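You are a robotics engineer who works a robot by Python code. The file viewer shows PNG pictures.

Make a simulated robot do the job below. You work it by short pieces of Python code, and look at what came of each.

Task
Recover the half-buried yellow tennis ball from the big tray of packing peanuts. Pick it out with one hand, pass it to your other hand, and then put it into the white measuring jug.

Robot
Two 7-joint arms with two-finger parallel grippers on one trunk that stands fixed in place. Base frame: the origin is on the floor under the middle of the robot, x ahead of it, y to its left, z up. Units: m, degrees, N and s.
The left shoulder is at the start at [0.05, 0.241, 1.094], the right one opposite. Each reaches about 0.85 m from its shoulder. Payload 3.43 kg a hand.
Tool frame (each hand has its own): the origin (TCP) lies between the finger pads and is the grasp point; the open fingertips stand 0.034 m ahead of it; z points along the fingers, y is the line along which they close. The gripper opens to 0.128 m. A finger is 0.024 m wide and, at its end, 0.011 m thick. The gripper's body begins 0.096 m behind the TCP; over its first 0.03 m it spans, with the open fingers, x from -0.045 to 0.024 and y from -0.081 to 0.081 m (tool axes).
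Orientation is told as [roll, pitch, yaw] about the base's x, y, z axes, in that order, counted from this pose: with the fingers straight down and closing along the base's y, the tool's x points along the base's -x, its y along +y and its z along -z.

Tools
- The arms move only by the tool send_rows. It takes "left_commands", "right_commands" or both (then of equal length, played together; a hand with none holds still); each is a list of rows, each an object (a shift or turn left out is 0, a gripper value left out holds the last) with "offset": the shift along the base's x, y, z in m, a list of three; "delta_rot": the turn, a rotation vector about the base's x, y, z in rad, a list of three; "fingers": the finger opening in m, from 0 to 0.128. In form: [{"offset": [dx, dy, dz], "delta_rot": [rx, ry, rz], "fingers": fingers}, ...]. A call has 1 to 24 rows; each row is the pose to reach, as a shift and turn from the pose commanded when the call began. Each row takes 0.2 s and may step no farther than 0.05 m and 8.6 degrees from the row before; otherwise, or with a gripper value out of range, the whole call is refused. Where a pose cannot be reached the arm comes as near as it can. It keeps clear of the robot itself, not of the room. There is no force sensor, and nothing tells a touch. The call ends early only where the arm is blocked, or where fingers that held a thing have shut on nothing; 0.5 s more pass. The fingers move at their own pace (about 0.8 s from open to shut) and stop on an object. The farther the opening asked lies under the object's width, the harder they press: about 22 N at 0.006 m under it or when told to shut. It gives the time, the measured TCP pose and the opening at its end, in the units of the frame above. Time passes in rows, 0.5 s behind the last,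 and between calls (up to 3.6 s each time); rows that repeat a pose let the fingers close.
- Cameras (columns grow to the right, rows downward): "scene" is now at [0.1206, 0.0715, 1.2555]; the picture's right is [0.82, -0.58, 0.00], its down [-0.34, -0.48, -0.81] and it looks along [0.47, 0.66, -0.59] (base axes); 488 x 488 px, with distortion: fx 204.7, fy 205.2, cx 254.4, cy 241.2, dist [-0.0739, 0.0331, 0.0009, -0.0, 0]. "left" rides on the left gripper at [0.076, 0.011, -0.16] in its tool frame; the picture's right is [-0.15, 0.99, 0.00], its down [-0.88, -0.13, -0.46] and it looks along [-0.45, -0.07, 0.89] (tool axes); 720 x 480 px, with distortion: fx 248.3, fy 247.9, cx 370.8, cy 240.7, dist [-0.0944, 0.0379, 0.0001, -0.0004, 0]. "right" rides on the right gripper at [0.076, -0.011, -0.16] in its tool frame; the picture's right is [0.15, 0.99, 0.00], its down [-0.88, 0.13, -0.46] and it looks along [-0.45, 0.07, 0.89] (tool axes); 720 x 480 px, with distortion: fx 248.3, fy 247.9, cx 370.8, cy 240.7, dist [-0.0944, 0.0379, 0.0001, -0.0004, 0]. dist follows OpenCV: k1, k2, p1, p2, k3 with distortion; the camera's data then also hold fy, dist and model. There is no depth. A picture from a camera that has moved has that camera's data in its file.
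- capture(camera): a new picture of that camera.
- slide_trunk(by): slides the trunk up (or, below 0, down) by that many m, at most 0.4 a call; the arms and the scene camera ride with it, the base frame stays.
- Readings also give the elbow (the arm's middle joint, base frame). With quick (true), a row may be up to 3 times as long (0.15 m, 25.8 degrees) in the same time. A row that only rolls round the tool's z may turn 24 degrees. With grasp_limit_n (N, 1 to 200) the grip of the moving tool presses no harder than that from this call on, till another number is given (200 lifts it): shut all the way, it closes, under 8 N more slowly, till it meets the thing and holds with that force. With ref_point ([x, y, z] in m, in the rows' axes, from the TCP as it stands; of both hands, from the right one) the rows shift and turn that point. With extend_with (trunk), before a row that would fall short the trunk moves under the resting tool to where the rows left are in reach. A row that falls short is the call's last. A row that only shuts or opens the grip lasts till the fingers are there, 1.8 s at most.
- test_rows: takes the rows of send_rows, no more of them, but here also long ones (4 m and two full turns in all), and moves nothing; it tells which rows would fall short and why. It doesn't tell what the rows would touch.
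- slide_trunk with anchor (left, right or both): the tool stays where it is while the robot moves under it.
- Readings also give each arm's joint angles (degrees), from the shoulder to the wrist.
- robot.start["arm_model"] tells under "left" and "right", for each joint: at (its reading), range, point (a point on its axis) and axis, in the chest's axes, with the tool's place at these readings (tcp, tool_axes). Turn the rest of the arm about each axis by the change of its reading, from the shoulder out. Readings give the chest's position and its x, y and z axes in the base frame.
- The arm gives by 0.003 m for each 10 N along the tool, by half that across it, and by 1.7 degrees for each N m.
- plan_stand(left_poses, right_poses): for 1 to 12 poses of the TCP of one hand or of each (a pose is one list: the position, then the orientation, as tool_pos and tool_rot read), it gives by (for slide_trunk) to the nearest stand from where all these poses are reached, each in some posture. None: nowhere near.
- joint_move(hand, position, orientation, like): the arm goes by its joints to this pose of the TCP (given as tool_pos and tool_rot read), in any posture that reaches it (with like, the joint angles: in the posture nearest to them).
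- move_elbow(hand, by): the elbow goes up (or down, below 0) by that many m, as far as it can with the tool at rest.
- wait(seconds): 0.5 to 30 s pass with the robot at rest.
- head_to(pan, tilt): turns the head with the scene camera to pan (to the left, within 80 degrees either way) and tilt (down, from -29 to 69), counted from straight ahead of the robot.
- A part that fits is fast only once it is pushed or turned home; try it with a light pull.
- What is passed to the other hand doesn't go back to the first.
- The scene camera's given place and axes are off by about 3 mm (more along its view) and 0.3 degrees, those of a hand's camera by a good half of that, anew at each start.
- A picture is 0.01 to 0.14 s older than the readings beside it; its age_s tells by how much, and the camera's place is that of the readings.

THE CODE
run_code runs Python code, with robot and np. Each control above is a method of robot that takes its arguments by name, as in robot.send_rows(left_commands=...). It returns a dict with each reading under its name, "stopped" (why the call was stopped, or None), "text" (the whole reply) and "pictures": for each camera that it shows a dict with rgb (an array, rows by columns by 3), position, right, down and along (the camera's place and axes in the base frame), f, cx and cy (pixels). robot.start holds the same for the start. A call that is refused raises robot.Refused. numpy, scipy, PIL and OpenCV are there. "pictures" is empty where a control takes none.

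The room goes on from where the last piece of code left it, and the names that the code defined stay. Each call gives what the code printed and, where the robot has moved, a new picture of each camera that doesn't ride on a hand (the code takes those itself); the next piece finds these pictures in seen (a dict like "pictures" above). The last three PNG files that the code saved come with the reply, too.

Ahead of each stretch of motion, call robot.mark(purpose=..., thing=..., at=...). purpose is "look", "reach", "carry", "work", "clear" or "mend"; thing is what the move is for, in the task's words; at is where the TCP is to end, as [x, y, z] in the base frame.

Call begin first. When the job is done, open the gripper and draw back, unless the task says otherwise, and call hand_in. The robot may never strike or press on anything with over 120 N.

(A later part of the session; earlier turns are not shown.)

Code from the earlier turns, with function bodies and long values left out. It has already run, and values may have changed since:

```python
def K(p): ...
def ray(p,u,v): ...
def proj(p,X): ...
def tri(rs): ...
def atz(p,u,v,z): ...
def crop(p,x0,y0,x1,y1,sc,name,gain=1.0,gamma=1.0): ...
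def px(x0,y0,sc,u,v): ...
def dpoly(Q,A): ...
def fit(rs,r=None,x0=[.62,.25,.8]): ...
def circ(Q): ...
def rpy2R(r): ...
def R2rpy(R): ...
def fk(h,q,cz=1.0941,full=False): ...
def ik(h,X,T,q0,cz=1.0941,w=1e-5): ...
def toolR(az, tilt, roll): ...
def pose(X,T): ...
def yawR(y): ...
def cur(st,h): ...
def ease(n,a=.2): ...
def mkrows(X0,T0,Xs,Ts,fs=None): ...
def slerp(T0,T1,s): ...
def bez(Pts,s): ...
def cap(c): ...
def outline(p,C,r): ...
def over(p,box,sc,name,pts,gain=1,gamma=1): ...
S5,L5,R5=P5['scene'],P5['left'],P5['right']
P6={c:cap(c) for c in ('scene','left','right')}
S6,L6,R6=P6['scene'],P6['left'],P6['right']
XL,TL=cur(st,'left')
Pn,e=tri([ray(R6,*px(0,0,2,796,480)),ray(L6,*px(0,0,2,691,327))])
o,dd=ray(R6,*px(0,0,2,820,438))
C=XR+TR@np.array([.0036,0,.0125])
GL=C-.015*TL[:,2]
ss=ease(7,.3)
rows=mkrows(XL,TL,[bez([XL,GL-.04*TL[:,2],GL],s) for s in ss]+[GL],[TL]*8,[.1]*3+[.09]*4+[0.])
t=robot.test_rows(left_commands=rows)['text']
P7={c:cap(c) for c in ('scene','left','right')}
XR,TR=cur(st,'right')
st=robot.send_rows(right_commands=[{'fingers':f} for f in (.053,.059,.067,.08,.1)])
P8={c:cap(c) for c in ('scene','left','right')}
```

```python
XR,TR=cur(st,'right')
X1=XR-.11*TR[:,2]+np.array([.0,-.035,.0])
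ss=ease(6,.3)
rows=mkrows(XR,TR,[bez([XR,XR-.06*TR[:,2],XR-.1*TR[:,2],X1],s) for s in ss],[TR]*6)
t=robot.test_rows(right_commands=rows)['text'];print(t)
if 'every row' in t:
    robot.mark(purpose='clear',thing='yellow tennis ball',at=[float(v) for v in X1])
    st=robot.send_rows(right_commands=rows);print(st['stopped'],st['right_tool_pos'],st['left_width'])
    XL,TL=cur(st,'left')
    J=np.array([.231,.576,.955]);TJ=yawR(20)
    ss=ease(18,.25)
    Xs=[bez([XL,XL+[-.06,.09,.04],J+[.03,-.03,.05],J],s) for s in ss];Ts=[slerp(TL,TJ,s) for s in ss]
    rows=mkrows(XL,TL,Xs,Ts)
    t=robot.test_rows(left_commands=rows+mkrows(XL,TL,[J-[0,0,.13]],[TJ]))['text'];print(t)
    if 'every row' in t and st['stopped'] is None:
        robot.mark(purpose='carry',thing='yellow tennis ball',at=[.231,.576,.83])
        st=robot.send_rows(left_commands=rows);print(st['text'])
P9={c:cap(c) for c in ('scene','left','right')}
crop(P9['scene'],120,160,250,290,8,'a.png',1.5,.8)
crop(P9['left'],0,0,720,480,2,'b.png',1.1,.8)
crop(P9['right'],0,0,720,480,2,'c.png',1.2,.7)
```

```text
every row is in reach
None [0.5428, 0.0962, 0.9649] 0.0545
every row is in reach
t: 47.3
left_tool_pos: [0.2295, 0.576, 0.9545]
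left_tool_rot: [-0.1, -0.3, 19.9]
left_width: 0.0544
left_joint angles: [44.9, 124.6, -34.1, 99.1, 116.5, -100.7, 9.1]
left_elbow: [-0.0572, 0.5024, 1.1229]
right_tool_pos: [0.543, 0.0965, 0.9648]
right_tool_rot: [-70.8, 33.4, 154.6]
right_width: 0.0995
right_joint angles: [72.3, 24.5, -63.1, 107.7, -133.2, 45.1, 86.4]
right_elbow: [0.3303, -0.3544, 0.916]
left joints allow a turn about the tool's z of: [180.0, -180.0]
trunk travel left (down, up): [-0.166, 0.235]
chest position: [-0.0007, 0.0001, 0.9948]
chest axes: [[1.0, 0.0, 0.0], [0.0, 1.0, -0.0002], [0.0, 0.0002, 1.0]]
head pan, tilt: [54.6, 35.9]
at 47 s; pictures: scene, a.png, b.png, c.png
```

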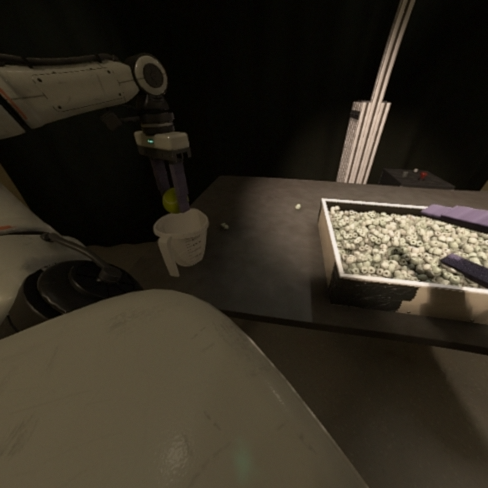

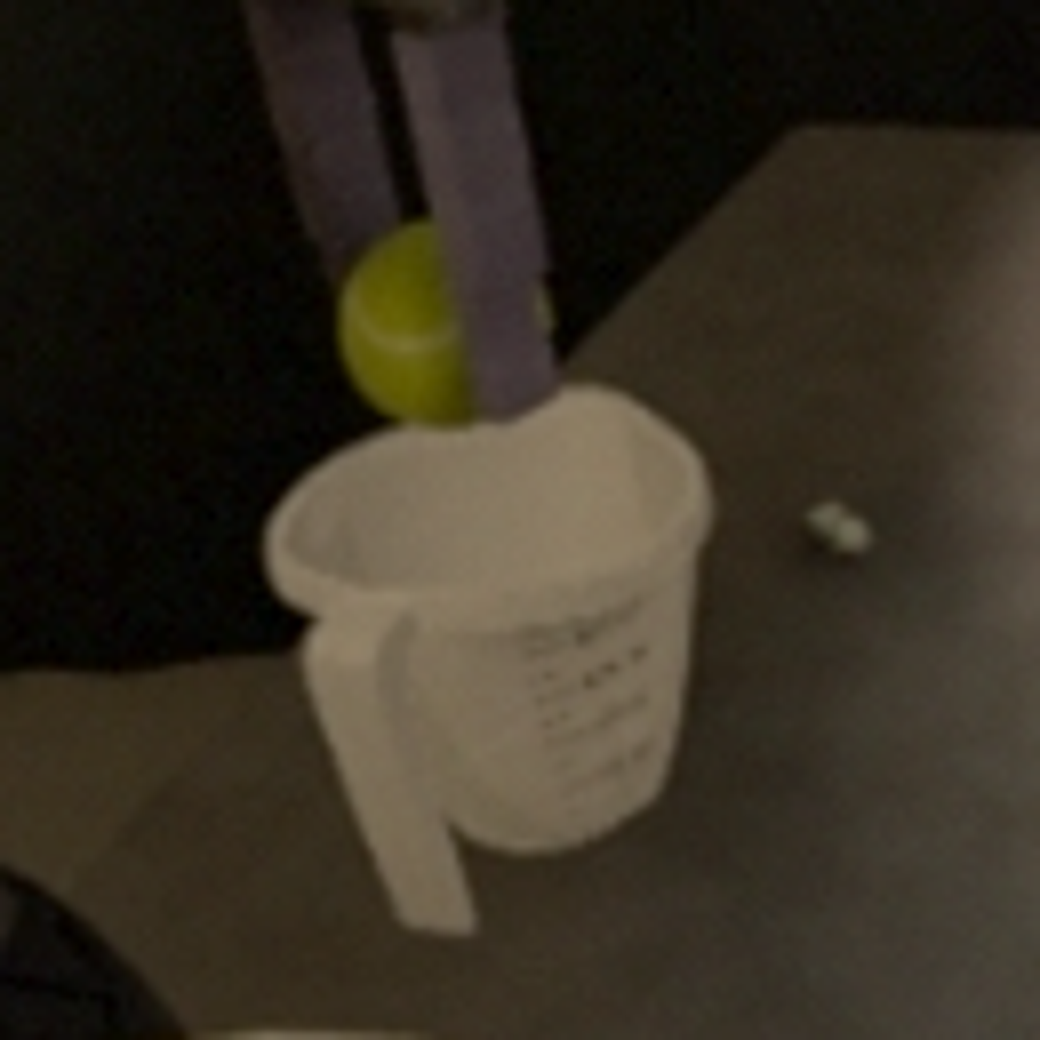

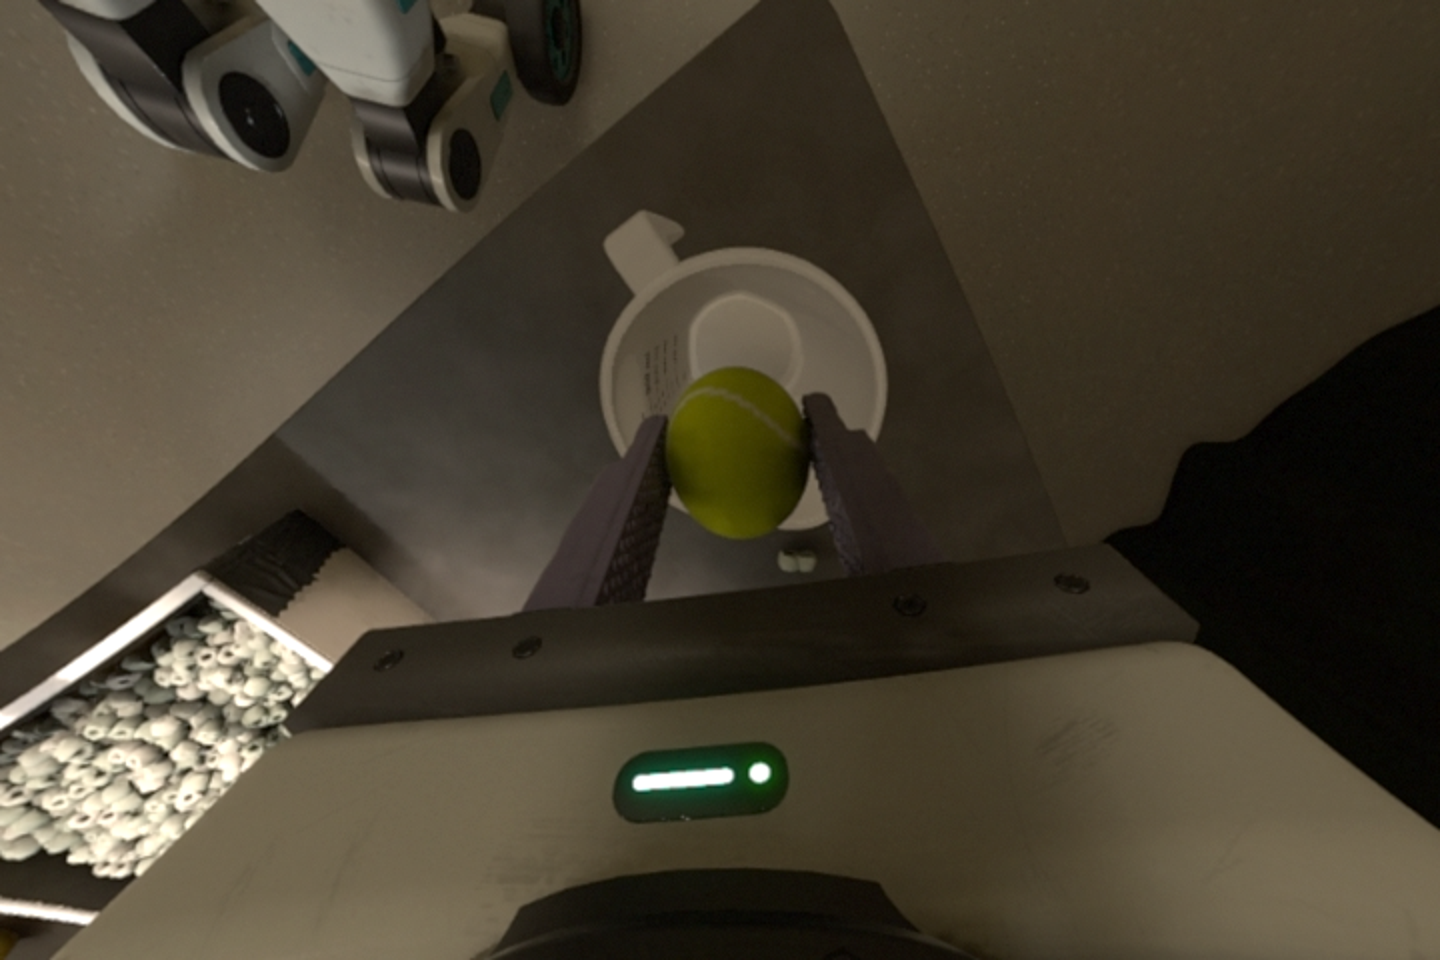

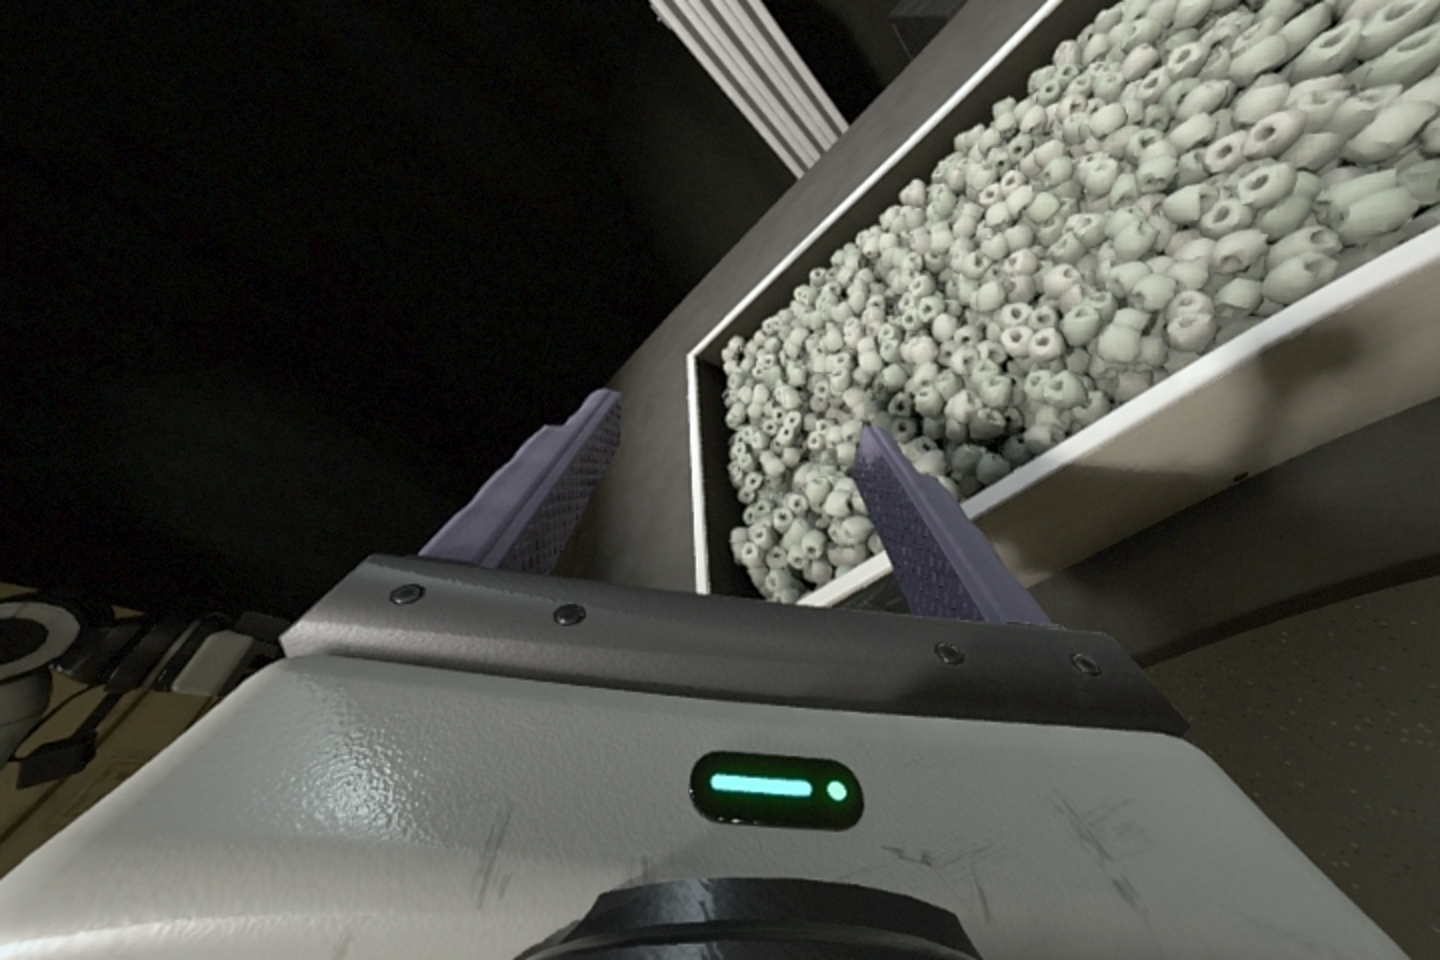

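```python
L9,S9=P9['left'],P9['scene']
rim=[(612,385),(620,350),(650,302),(700,270),(745,263),(790,271),(840,304),(868,348),(876,390),(618,425)]
A=np.array([atz(L9,*px(0,0,2,*q),.877) for q in rim]);print(circ(A))
bot=[(690,345),(695,316),(715,298),(741,293),(770,302),(793,319),(802,350),(797,375),(691,372)]
for z in (.755,.76):
    B=np.array([atz(L9,*px(0,0,2,*q),z) for q in bot]);print(z,circ(B))
    B=np.array([atz(L5,*px(0,0,2,*q),z) for q in [(766,70),(775,38),(800,11),(850,10),(875,35),(888,80),(878,120),(850,146),(820,152),(790,140),(775,115)]]);print(z,circ(B))
# outer wall from scene silhouette
ax=np.array([.231,.576])
for q in [(696,560),(688,650),(678,720),(660,795)]:
    o,dd=ray(S9,*px(120,160,8,*q));k=((ax-o[:2])@dd[:2])/(dd[:2]@dd[:2]);X=o+k*dd;print(X.round(3),np.linalg.norm(X[:2]-ax).round(4))
crop(L9,285,100,460,300,6,'a.png',2,1)
crop(L5,455,143,495,178,24,'b.png',1.5,.8)
crop(R5,280,112,315,144,28,'c.png',1.1,.8)
print(tri([ray(L9,*px(0,0,2,797,561)),ray(L5,*px(0,0,2,948,322)),ray(R5,*px(0,0,2,191,319))]))
```

```text
(array([0.2324, 0.5759, 0.066 ]), array([ 0., -0., -0.,  0.,  0.,  0., -0., -0.,  0., -0.]))
0.755 (array([0.234 , 0.5768, 0.0417]), array([-0.002,  0.002,  0.002, -0.   , -0.002,  0.   ,  0.   ,  0.001,
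        0.   ]))
0.755 (array([0.2309, 0.5762, 0.041 ]), array([ 0.   ,  0.001,  0.001, -0.001, -0.002,  0.   ,  0.001,  0.   ,
       -0.   , -0.   , -0.002]))
0.76 (array([0.233 , 0.5765, 0.0411]), array([-0.002,  0.002,  0.002, -0.   , -0.002,  0.   ,  0.   ,  0.001,
        0.   ]))
0.76 (array([0.2319, 0.5753, 0.0405]), array([ 0.   ,  0.001,  0.001, -0.001, -0.002,  0.   ,  0.001,  0.   ,
       -0.   , -0.   , -0.002]))
[0.294 0.553 0.84 ] 0.0673
[0.287 0.557 0.801] 0.0592
[0.28  0.56  0.769] 0.0511
[0.268 0.565 0.734] 0.039
(array([0.40069052, 0.65836419, 0.76111588]), [np.float64(0.0011158951840205653), np.float64(0.00031162541376472517), np.float64(0.0008483660576596302)])
at 47 s; pictures: a.png, b.png, c.png
```

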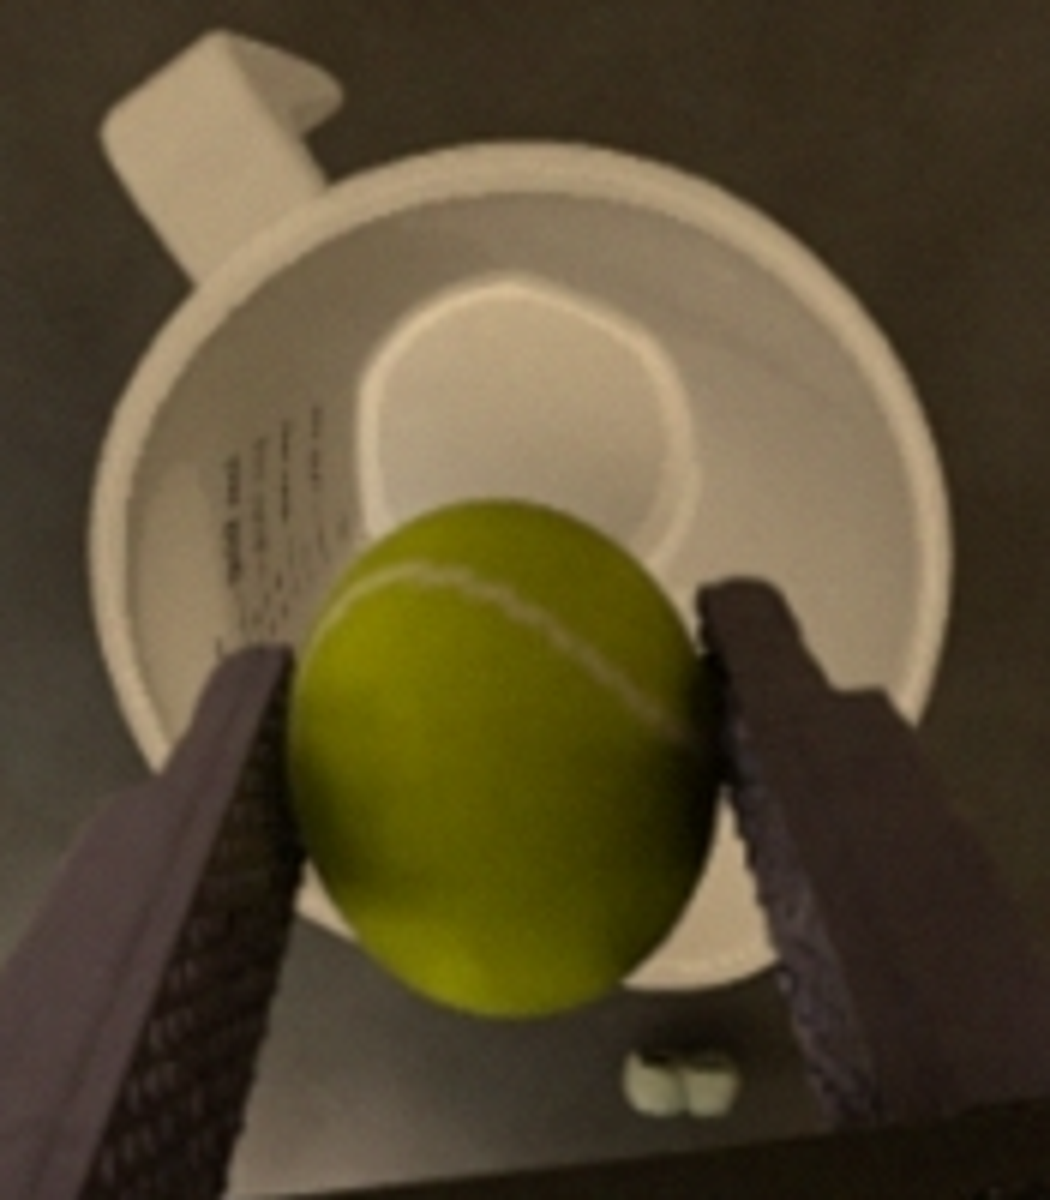

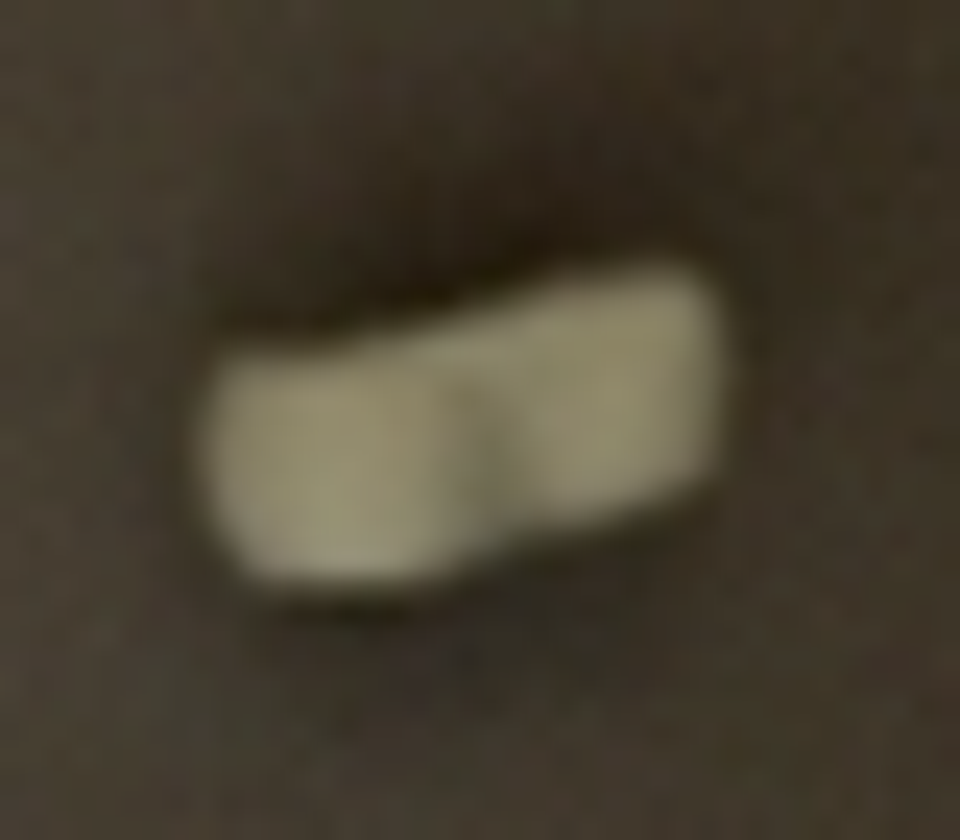

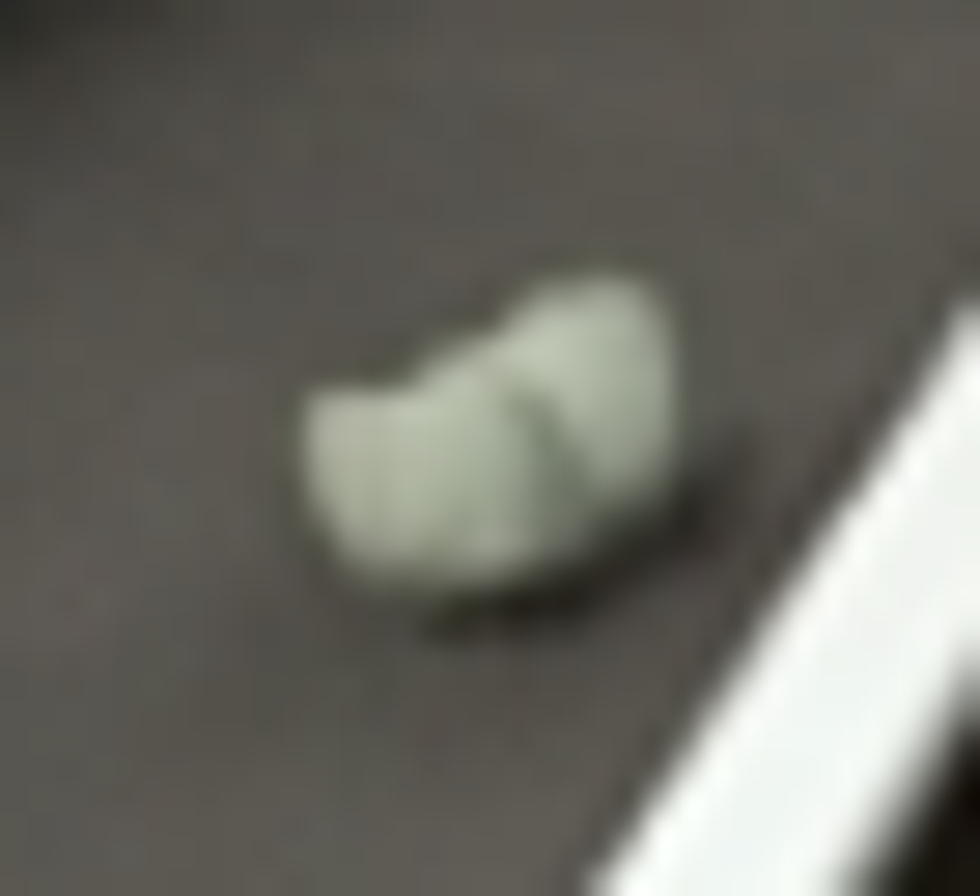

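```python
XL,TL=cur(st,'left')
Xc=J.copy()  # commanded pose
Jd=np.array([.2328,.576,.831])
ss=ease(8,.3)
rows=mkrows((XL+Xc)/2,TL,[bez([Xc,Jd+[0,0,.06],Jd],s) for s in ss],[TL]*8)
t=robot.test_rows(left_commands=rows)['text'];print(t)
if 'every row' in t:
    robot.mark(purpose='carry',thing='yellow tennis ball',at=[float(v) for v in Jd])
    st=robot.send_rows(left_commands=rows);print(st['stopped'],st['left_tool_pos'],st['left_tool_rot'],st['left_width'])
    La=cap('left');crop(La,0,0,720,480,2,'a.png',1.3,.8)
    XL,TL=cur(st,'left')
    if st['stopped'] is None and np.linalg.norm(XL[:2]-Jd[:2])<.0035:
        robot.mark(purpose='clear',thing='yellow tennis ball',at=[.2328,.576,.95])
        rows=[{'fingers':f} for f in (.059,.064,.068)]+[{'offset':[0,0,float(.119*s)],'fingers':.068} for s in ease(7,.35)]
        st=robot.send_rows(left_commands=rows);print(st['text'])
P10={c:cap(c) for c in ('scene','left')}
crop(P10['left'],0,0,720,480,2,'b.png',1.3,.8)
```

```text
every row is in reach
None [0.2319, 0.5758, 0.8315] [-0.1, -0.3, 20.0] 0.0544
t: 51.9
left_tool_pos: [0.2313, 0.5749, 0.9528]
left_tool_rot: [-0.1, -0.3, 20.0]
left_width: 0.0681
left_joint angles: [45.5, 123.9, -34.4, 99.2, 115.9, -100.8, 9.6]
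left_elbow: [-0.0553, 0.5054, 1.1247]
right_tool_pos: [0.5431, 0.0964, 0.9647]
right_tool_rot: [-70.8, 33.4, 154.6]
right_width: 0.0995
right_joint angles: [72.3, 24.5, -63.1, 107.7, -133.2, 45.1, 86.4]
right_elbow: [0.3303, -0.3544, 0.916]
left joints allow a turn about the tool's z of: [180.0, -180.0]
trunk travel left (down, up): [-0.166, 0.235]
chest position: [-0.0007, -0.0, 0.9947]
chest axes: [[1.0, 0.0, 0.0], [0.0, 1.0, 0.0], [0.0, 0.0, 1.0]]
head pan, tilt: [54.6, 35.9]
at 52 s; pictures: scene, a.png, b.png
```

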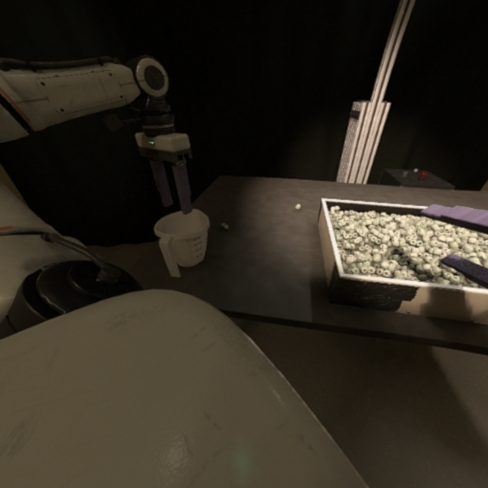

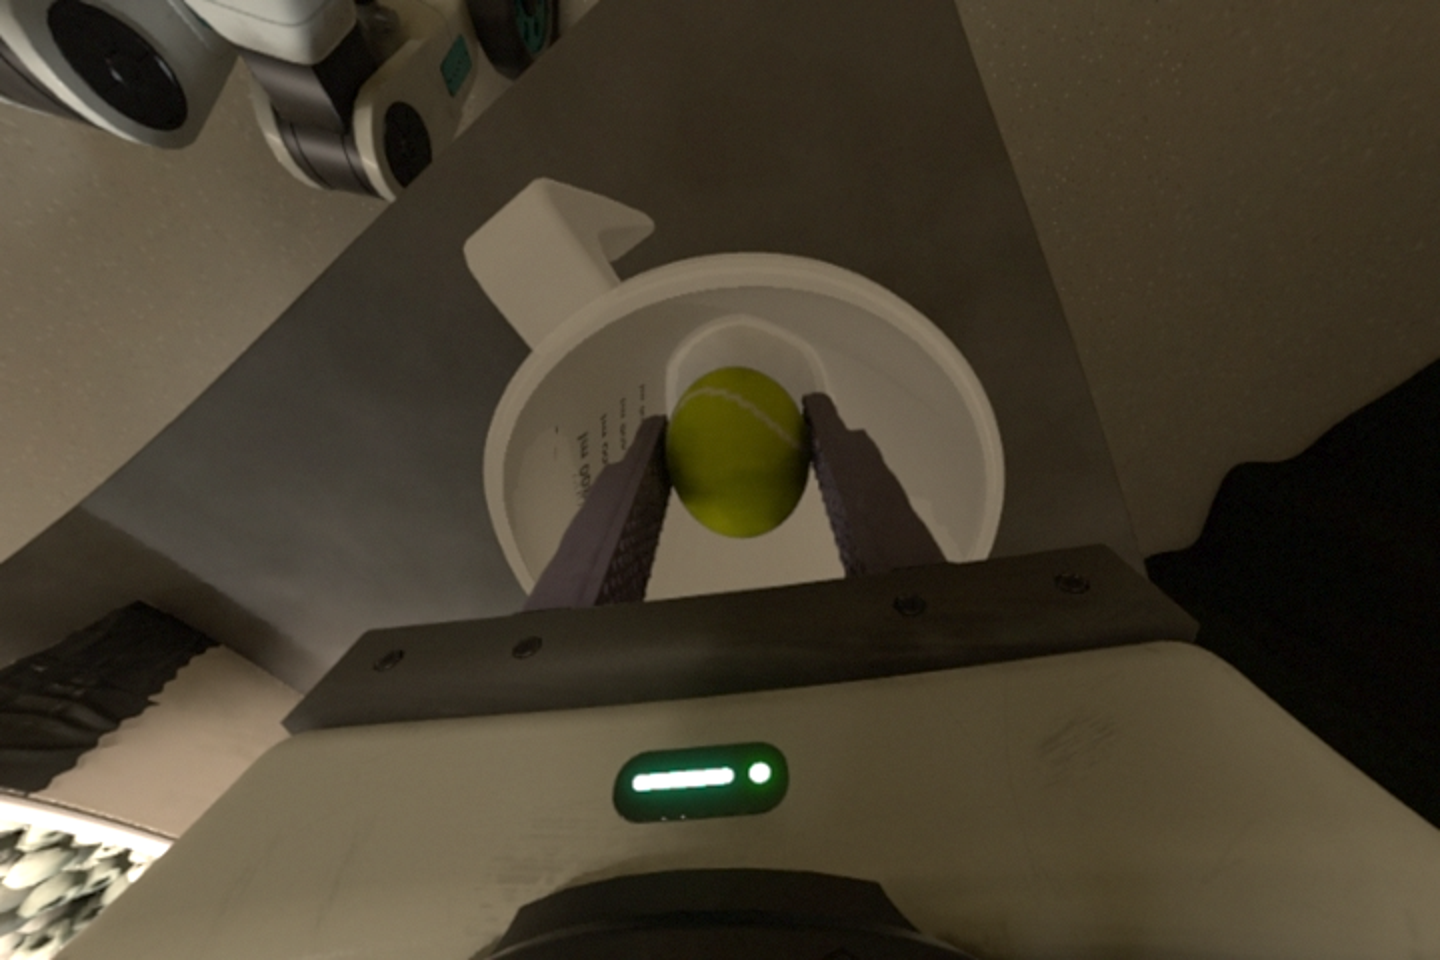

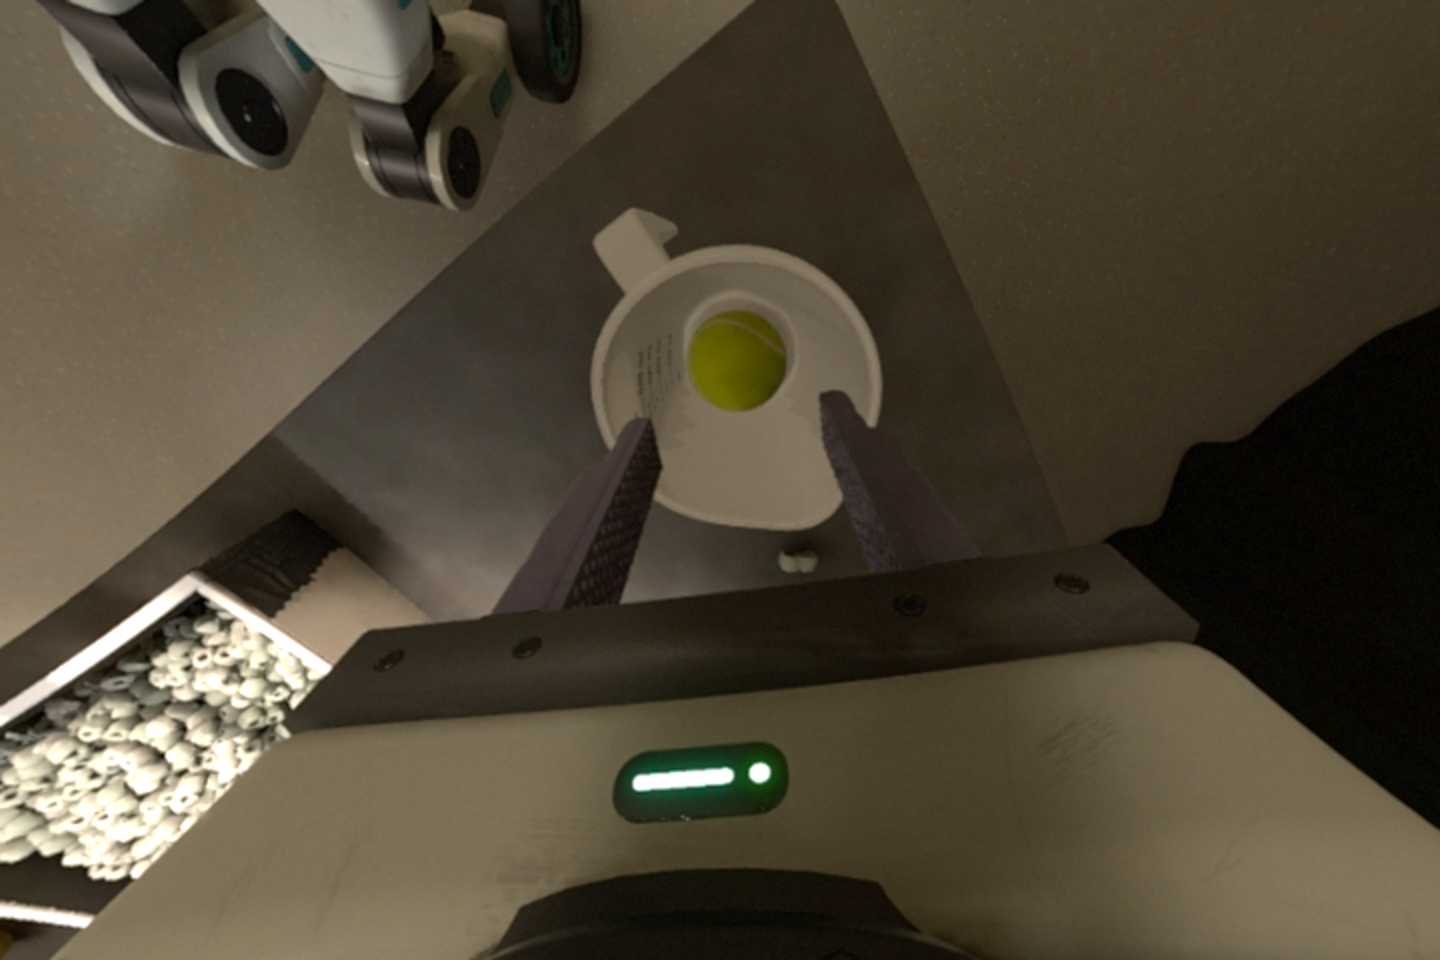

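```python
print(tri([ray(L9,*px(0,0,2,298,510)),ray(L5,*px(0,0,2,443,444)),ray(La,*px(0,0,2,138,601)),ray(S5,*px(288,140,6,255,972))]))
print(tri([ray(L9,*px(0,0,2,275,435)),ray(L5,*px(0,0,2,409,367)),ray(La,*px(0,0,2,80,505))]))
a=atz(L5,*px(455,143,24,330,465),.761);b=atz(L5,*px(455,143,24,610,385),.761);print(a,b,np.degrees(np.arctan2(*(b-a)[[1,0]])))
a=atz(L9,*px(285,100,6,655,1085),.761);b=atz(L9,*px(285,100,6,712,1085),.761);print(a,b,np.degrees(np.arctan2(*(b-a)[[1,0]])))
a=atz(R5,*px(280,112,28,440,480),.761);b=atz(R5,*px(280,112,28,570,400),.761);print(a,b,np.degrees(np.arctan2(*(b-a)[[1,0]])))
print(atz(S5,*px(288,140,6,60,394),.761))
A=np.array([atz(P10['left'],*px(0,0,2,*q),.877) for q in [(603,385),(612,348),(643,298),(692,267),(738,260),(783,269),(834,303),(862,347),(870,390)]]);print(circ(A))
PB=np.array([.735,.62,.761])
for tilt in (42,46,50,54):
    T=toolR(29,tilt,180);print(tilt,robot.plan_stand(left_poses=[pose(PB-.022*T[:,2],T)])['text'])
```

```text
(array([0.44381982, 0.21511634, 0.75519284]), [np.float64(0.0013011226035452067), np.float64(0.000658911929618819), np.float64(0.0015030377962343597), np.float64(0.0003657629326797075)])
(array([0.37264048, 0.20978514, 0.75196275]), [np.float64(0.002000085257411267), np.float64(0.001115619405798211), np.float64(0.0014978299423441244)])
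[0.40111403 0.6495769  0.761     ] [0.39820745 0.66810959 0.761     ] 98.91338334919159
[0.40391418 0.65137987 0.761     ] [0.40058952 0.66782412 0.761     ] 101.429844744292
[0.72671719 0.61578082 0.761     ] [0.74067846 0.62288842 0.761     ] 26.980368538206438
[0.73983323 0.61995637 0.761     ]
(array([0.2328, 0.5731, 0.0654]), array([ 0.   , -0.001, -0.   ,  0.   ,  0.   , -0.   , -0.   , -0.   ,
        0.   ]))
42 by: None
46 by: None
50 by: None
54 by: -0.1
at 52 s; pictures: scene
```

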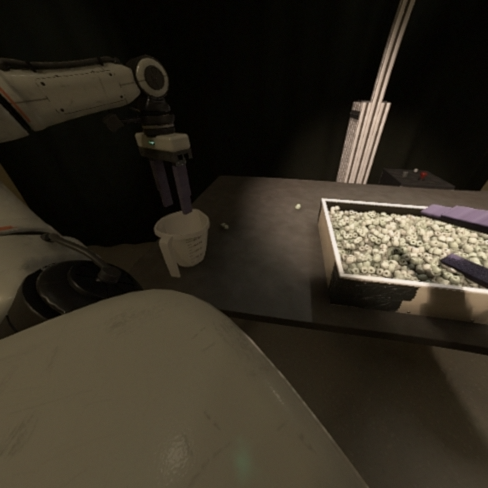

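```python
XL,TL=cur(st,'left')
PA=np.array([.4003,.6587,.762]);TA=yawR(99);preA=PA+[0,0,.06]
ss=ease(13,.25)
Xs=[bez([XL,XL+[.13,.065,.01],preA+[0,0,.1],preA],s) for s in ss];Ts=[slerp(TL,TA,s) for s in ss]
print([(round(np.linalg.norm(X[:2]-[.233,.573]),3),round(X[2]-.034,3)) for X in Xs])
rows=mkrows(XL,TL,Xs,Ts,[.068]*4+[.042]*9)
t=robot.test_rows(left_commands=rows+mkrows(XL,TL,[PA+[0,0,.028]],[TA]))['text'];print(t)
if 'every row' in t:
    robot.mark(purpose='mend',thing='packing peanut',at=[.4003,.6587,.79])
    st=robot.send_rows(left_commands=rows);print(st['text'])
P11={c:cap(c) for c in ('scene','left')}
over(P11['left'],(300,150,440,280),8,'a.png',proj(P11['left'],PA),1.3,.8)
```

```text
[(np.float64(0.007), np.float64(0.919)), (np.float64(0.026), np.float64(0.92)), (np.float64(0.056), np.float64(0.92)), (np.float64(0.089), np.float64(0.917)), (np.float64(0.117), np.float64(0.91)), (np.float64(0.139), np.float64(0.901)), (np.float64(0.157), np.float64(0.887)), (np.float64(0.17), np.float64(0.87)), (np.float64(0.18), np.float64(0.85)), (np.float64(0.185), np.float64(0.826)), (np.float64(0.187), np.float64(0.806)), (np.float64(0.188), np.float64(0.792)), (np.float64(0.188), np.float64(0.788))]
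every row is in reach
t: 55.5
left_tool_pos: [0.4012, 0.658, 0.8198]
left_tool_rot: [-0.1, 0.1, 98.9]
left_width: 0.0411
left_joint angles: [-31.0, 117.0, 3.8, 59.8, 125.6, -78.0, 73.4]
left_elbow: [0.141, 0.5199, 1.1069]
right_tool_pos: [0.5431, 0.0963, 0.9648]
right_tool_rot: [-70.8, 33.4, 154.6]
right_width: 0.0995
right_joint angles: [72.4, 24.5, -63.0, 107.7, -133.1, 45.2, 86.4]
right_elbow: [0.3303, -0.3544, 0.916]
left joints allow a turn about the tool's z of: [250.0, -110.0]
trunk travel left (down, up): [-0.166, 0.235]
chest position: [0.0004, 0.0001, 0.9948]
chest axes: [[1.0, 0.0, 0.0], [0.0, 1.0, 0.0], [0.0, 0.0, 1.0]]
head pan, tilt: [54.6, 35.9]
at 55 s; pictures: scene, a.png
```

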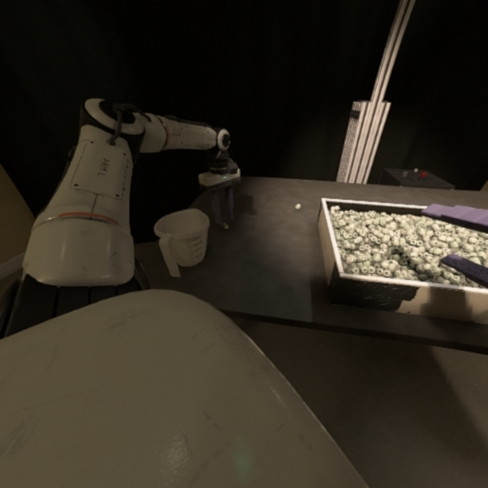

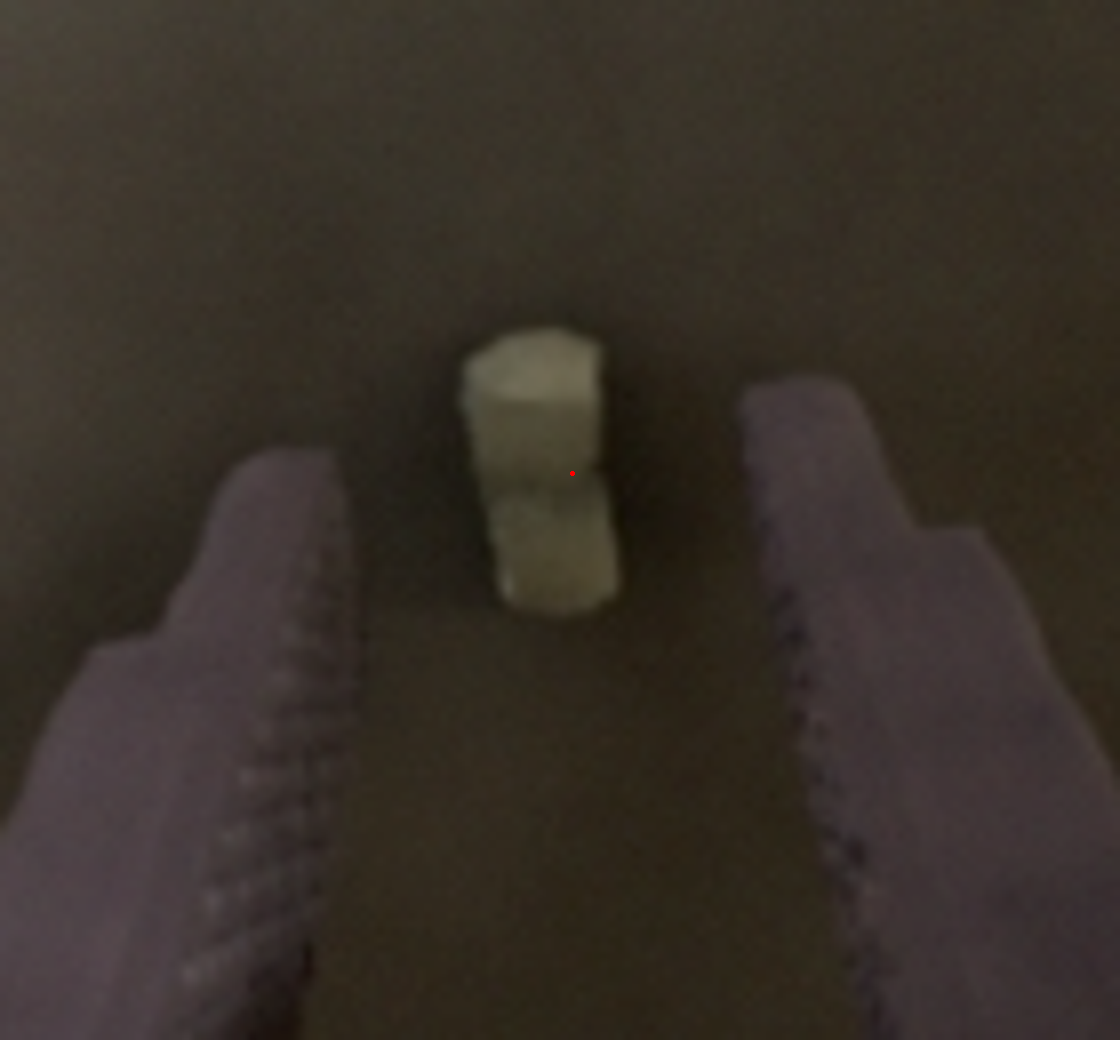

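```python
r11=ray(P11['left'],*px(300,150,8,544,475))
PA,e=tri([r11,r11,ray(L9,*px(0,0,2,797,561)),ray(L5,*px(455,143,24,468,425)),ray(R5,*px(0,0,2,191,319))]);print(PA,e)
XL,TL=cur(st,'left')
xy=atz(P11['left'],*px(300,150,8,544,475),.762)
GA=np.array([xy[0],xy[1],.7895]);print(GA)
rows=mkrows(XL,TL,[bez([XL,GA+[0,0,.015],GA],s) for s in (.35,.75,.95,1)]+[GA],[TL]*5,[.042,.04,.034,.034,0.])
robot.mark(purpose='mend',thing='packing peanut',at=[float(v) for v in GA])
st=robot.send_rows(left_commands=rows,grasp_limit_n=2);print(st['text'])
P12={c:cap(c) for c in ('scene','left')}
crop(P12['left'],300,150,440,280,8,'a.png',1.5,.8)
```

```text
[0.40188639 0.65922882 0.76025011] [np.float64(0.0017423634017071188), np.float64(0.0017423634017071188), np.float64(0.0005112967646207421), np.float64(0.0020408300303495527), np.float64(0.0019275263379280134)]
[0.40357847 0.65895282 0.7895    ]
t: 58.6
left_tool_pos: [0.4034, 0.6615, 0.7905]
left_tool_rot: [0.0, 0.1, 98.9]
left_width: 0.0
left_joint angles: [-36.2, 116.0, 5.6, 59.4, 126.1, -74.7, 73.0]
left_elbow: [0.149, 0.5206, 1.0952]
right_tool_pos: [0.5431, 0.0963, 0.9647]
right_tool_rot: [-70.8, 33.4, 154.6]
right_width: 0.0995
right_joint angles: [72.4, 24.5, -63.0, 107.7, -133.1, 45.2, 86.4]
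right_elbow: [0.331, -0.3536, 0.917]
left joints allow a turn about the tool's z of: [250.0, -110.0]
trunk travel left (down, up): [-0.166, 0.235]
chest position: [0.0004, 0.0001, 0.9948]
chest axes: [[1.0, 0.0, 0.0], [0.0, 1.0, 0.0], [0.0, 0.0, 1.0]]
head pan, tilt: [54.6, 35.9]
at 59 s; pictures: scene, a.png
```

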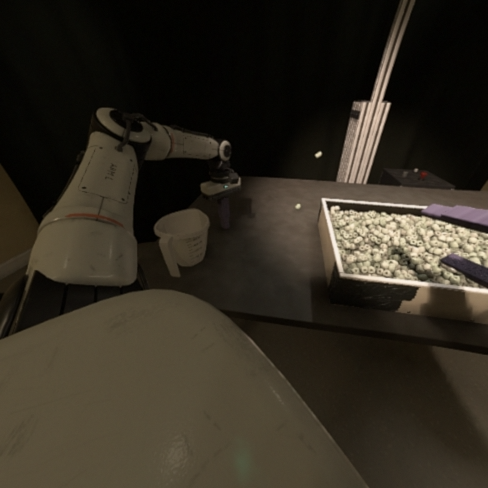

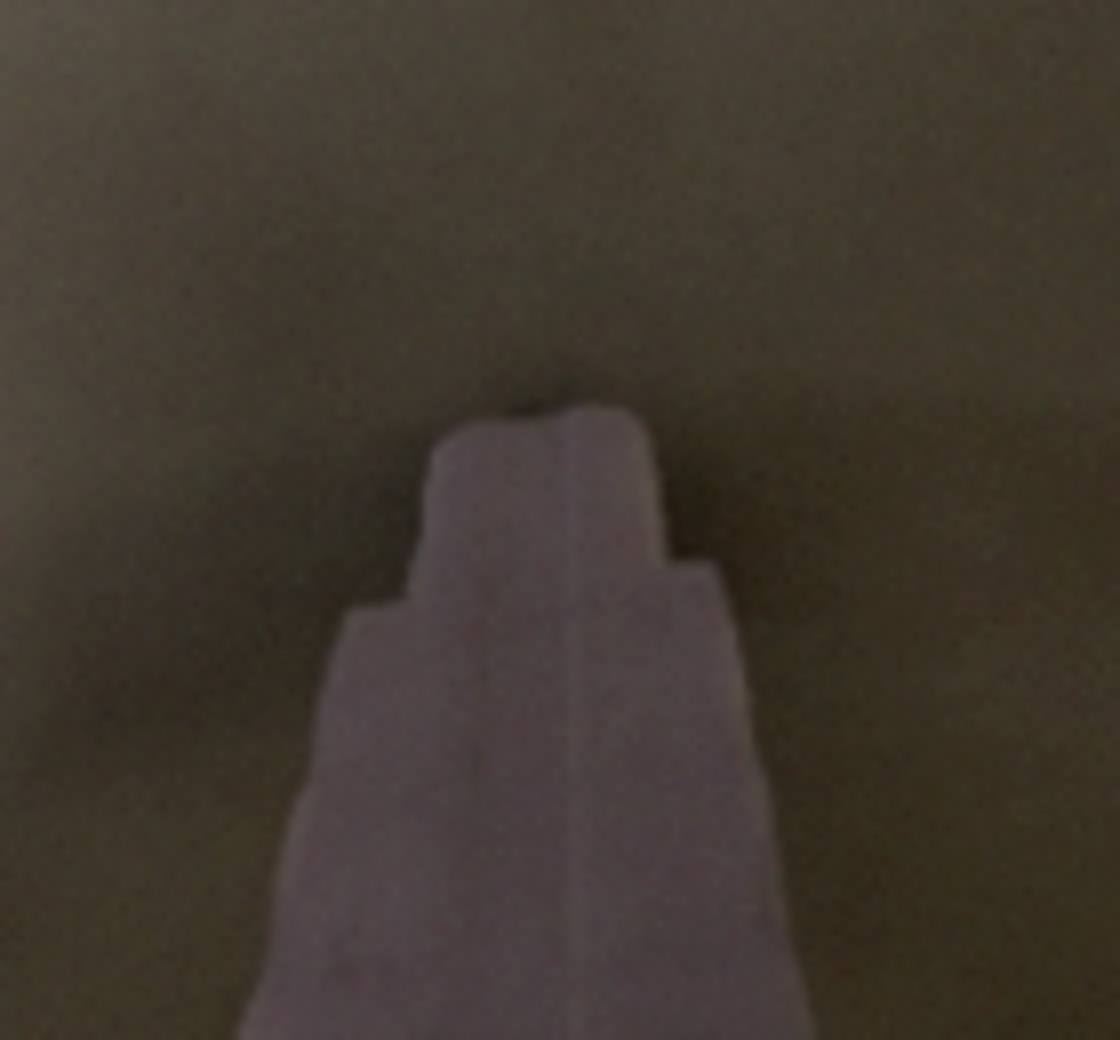

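```python
P13={c:cap(c) for c in ('scene','left','right')}
crop(P13['scene'],100,100,488,360,4,'a.png',1.3,.7)
crop(P13['left'],0,0,720,480,2,'b.png',1.3,.7)
crop(P13['right'],0,0,720,480,2,'c.png',1.3,.7)
```

```text
at 61 s; pictures: a.png, b.png, c.png
```

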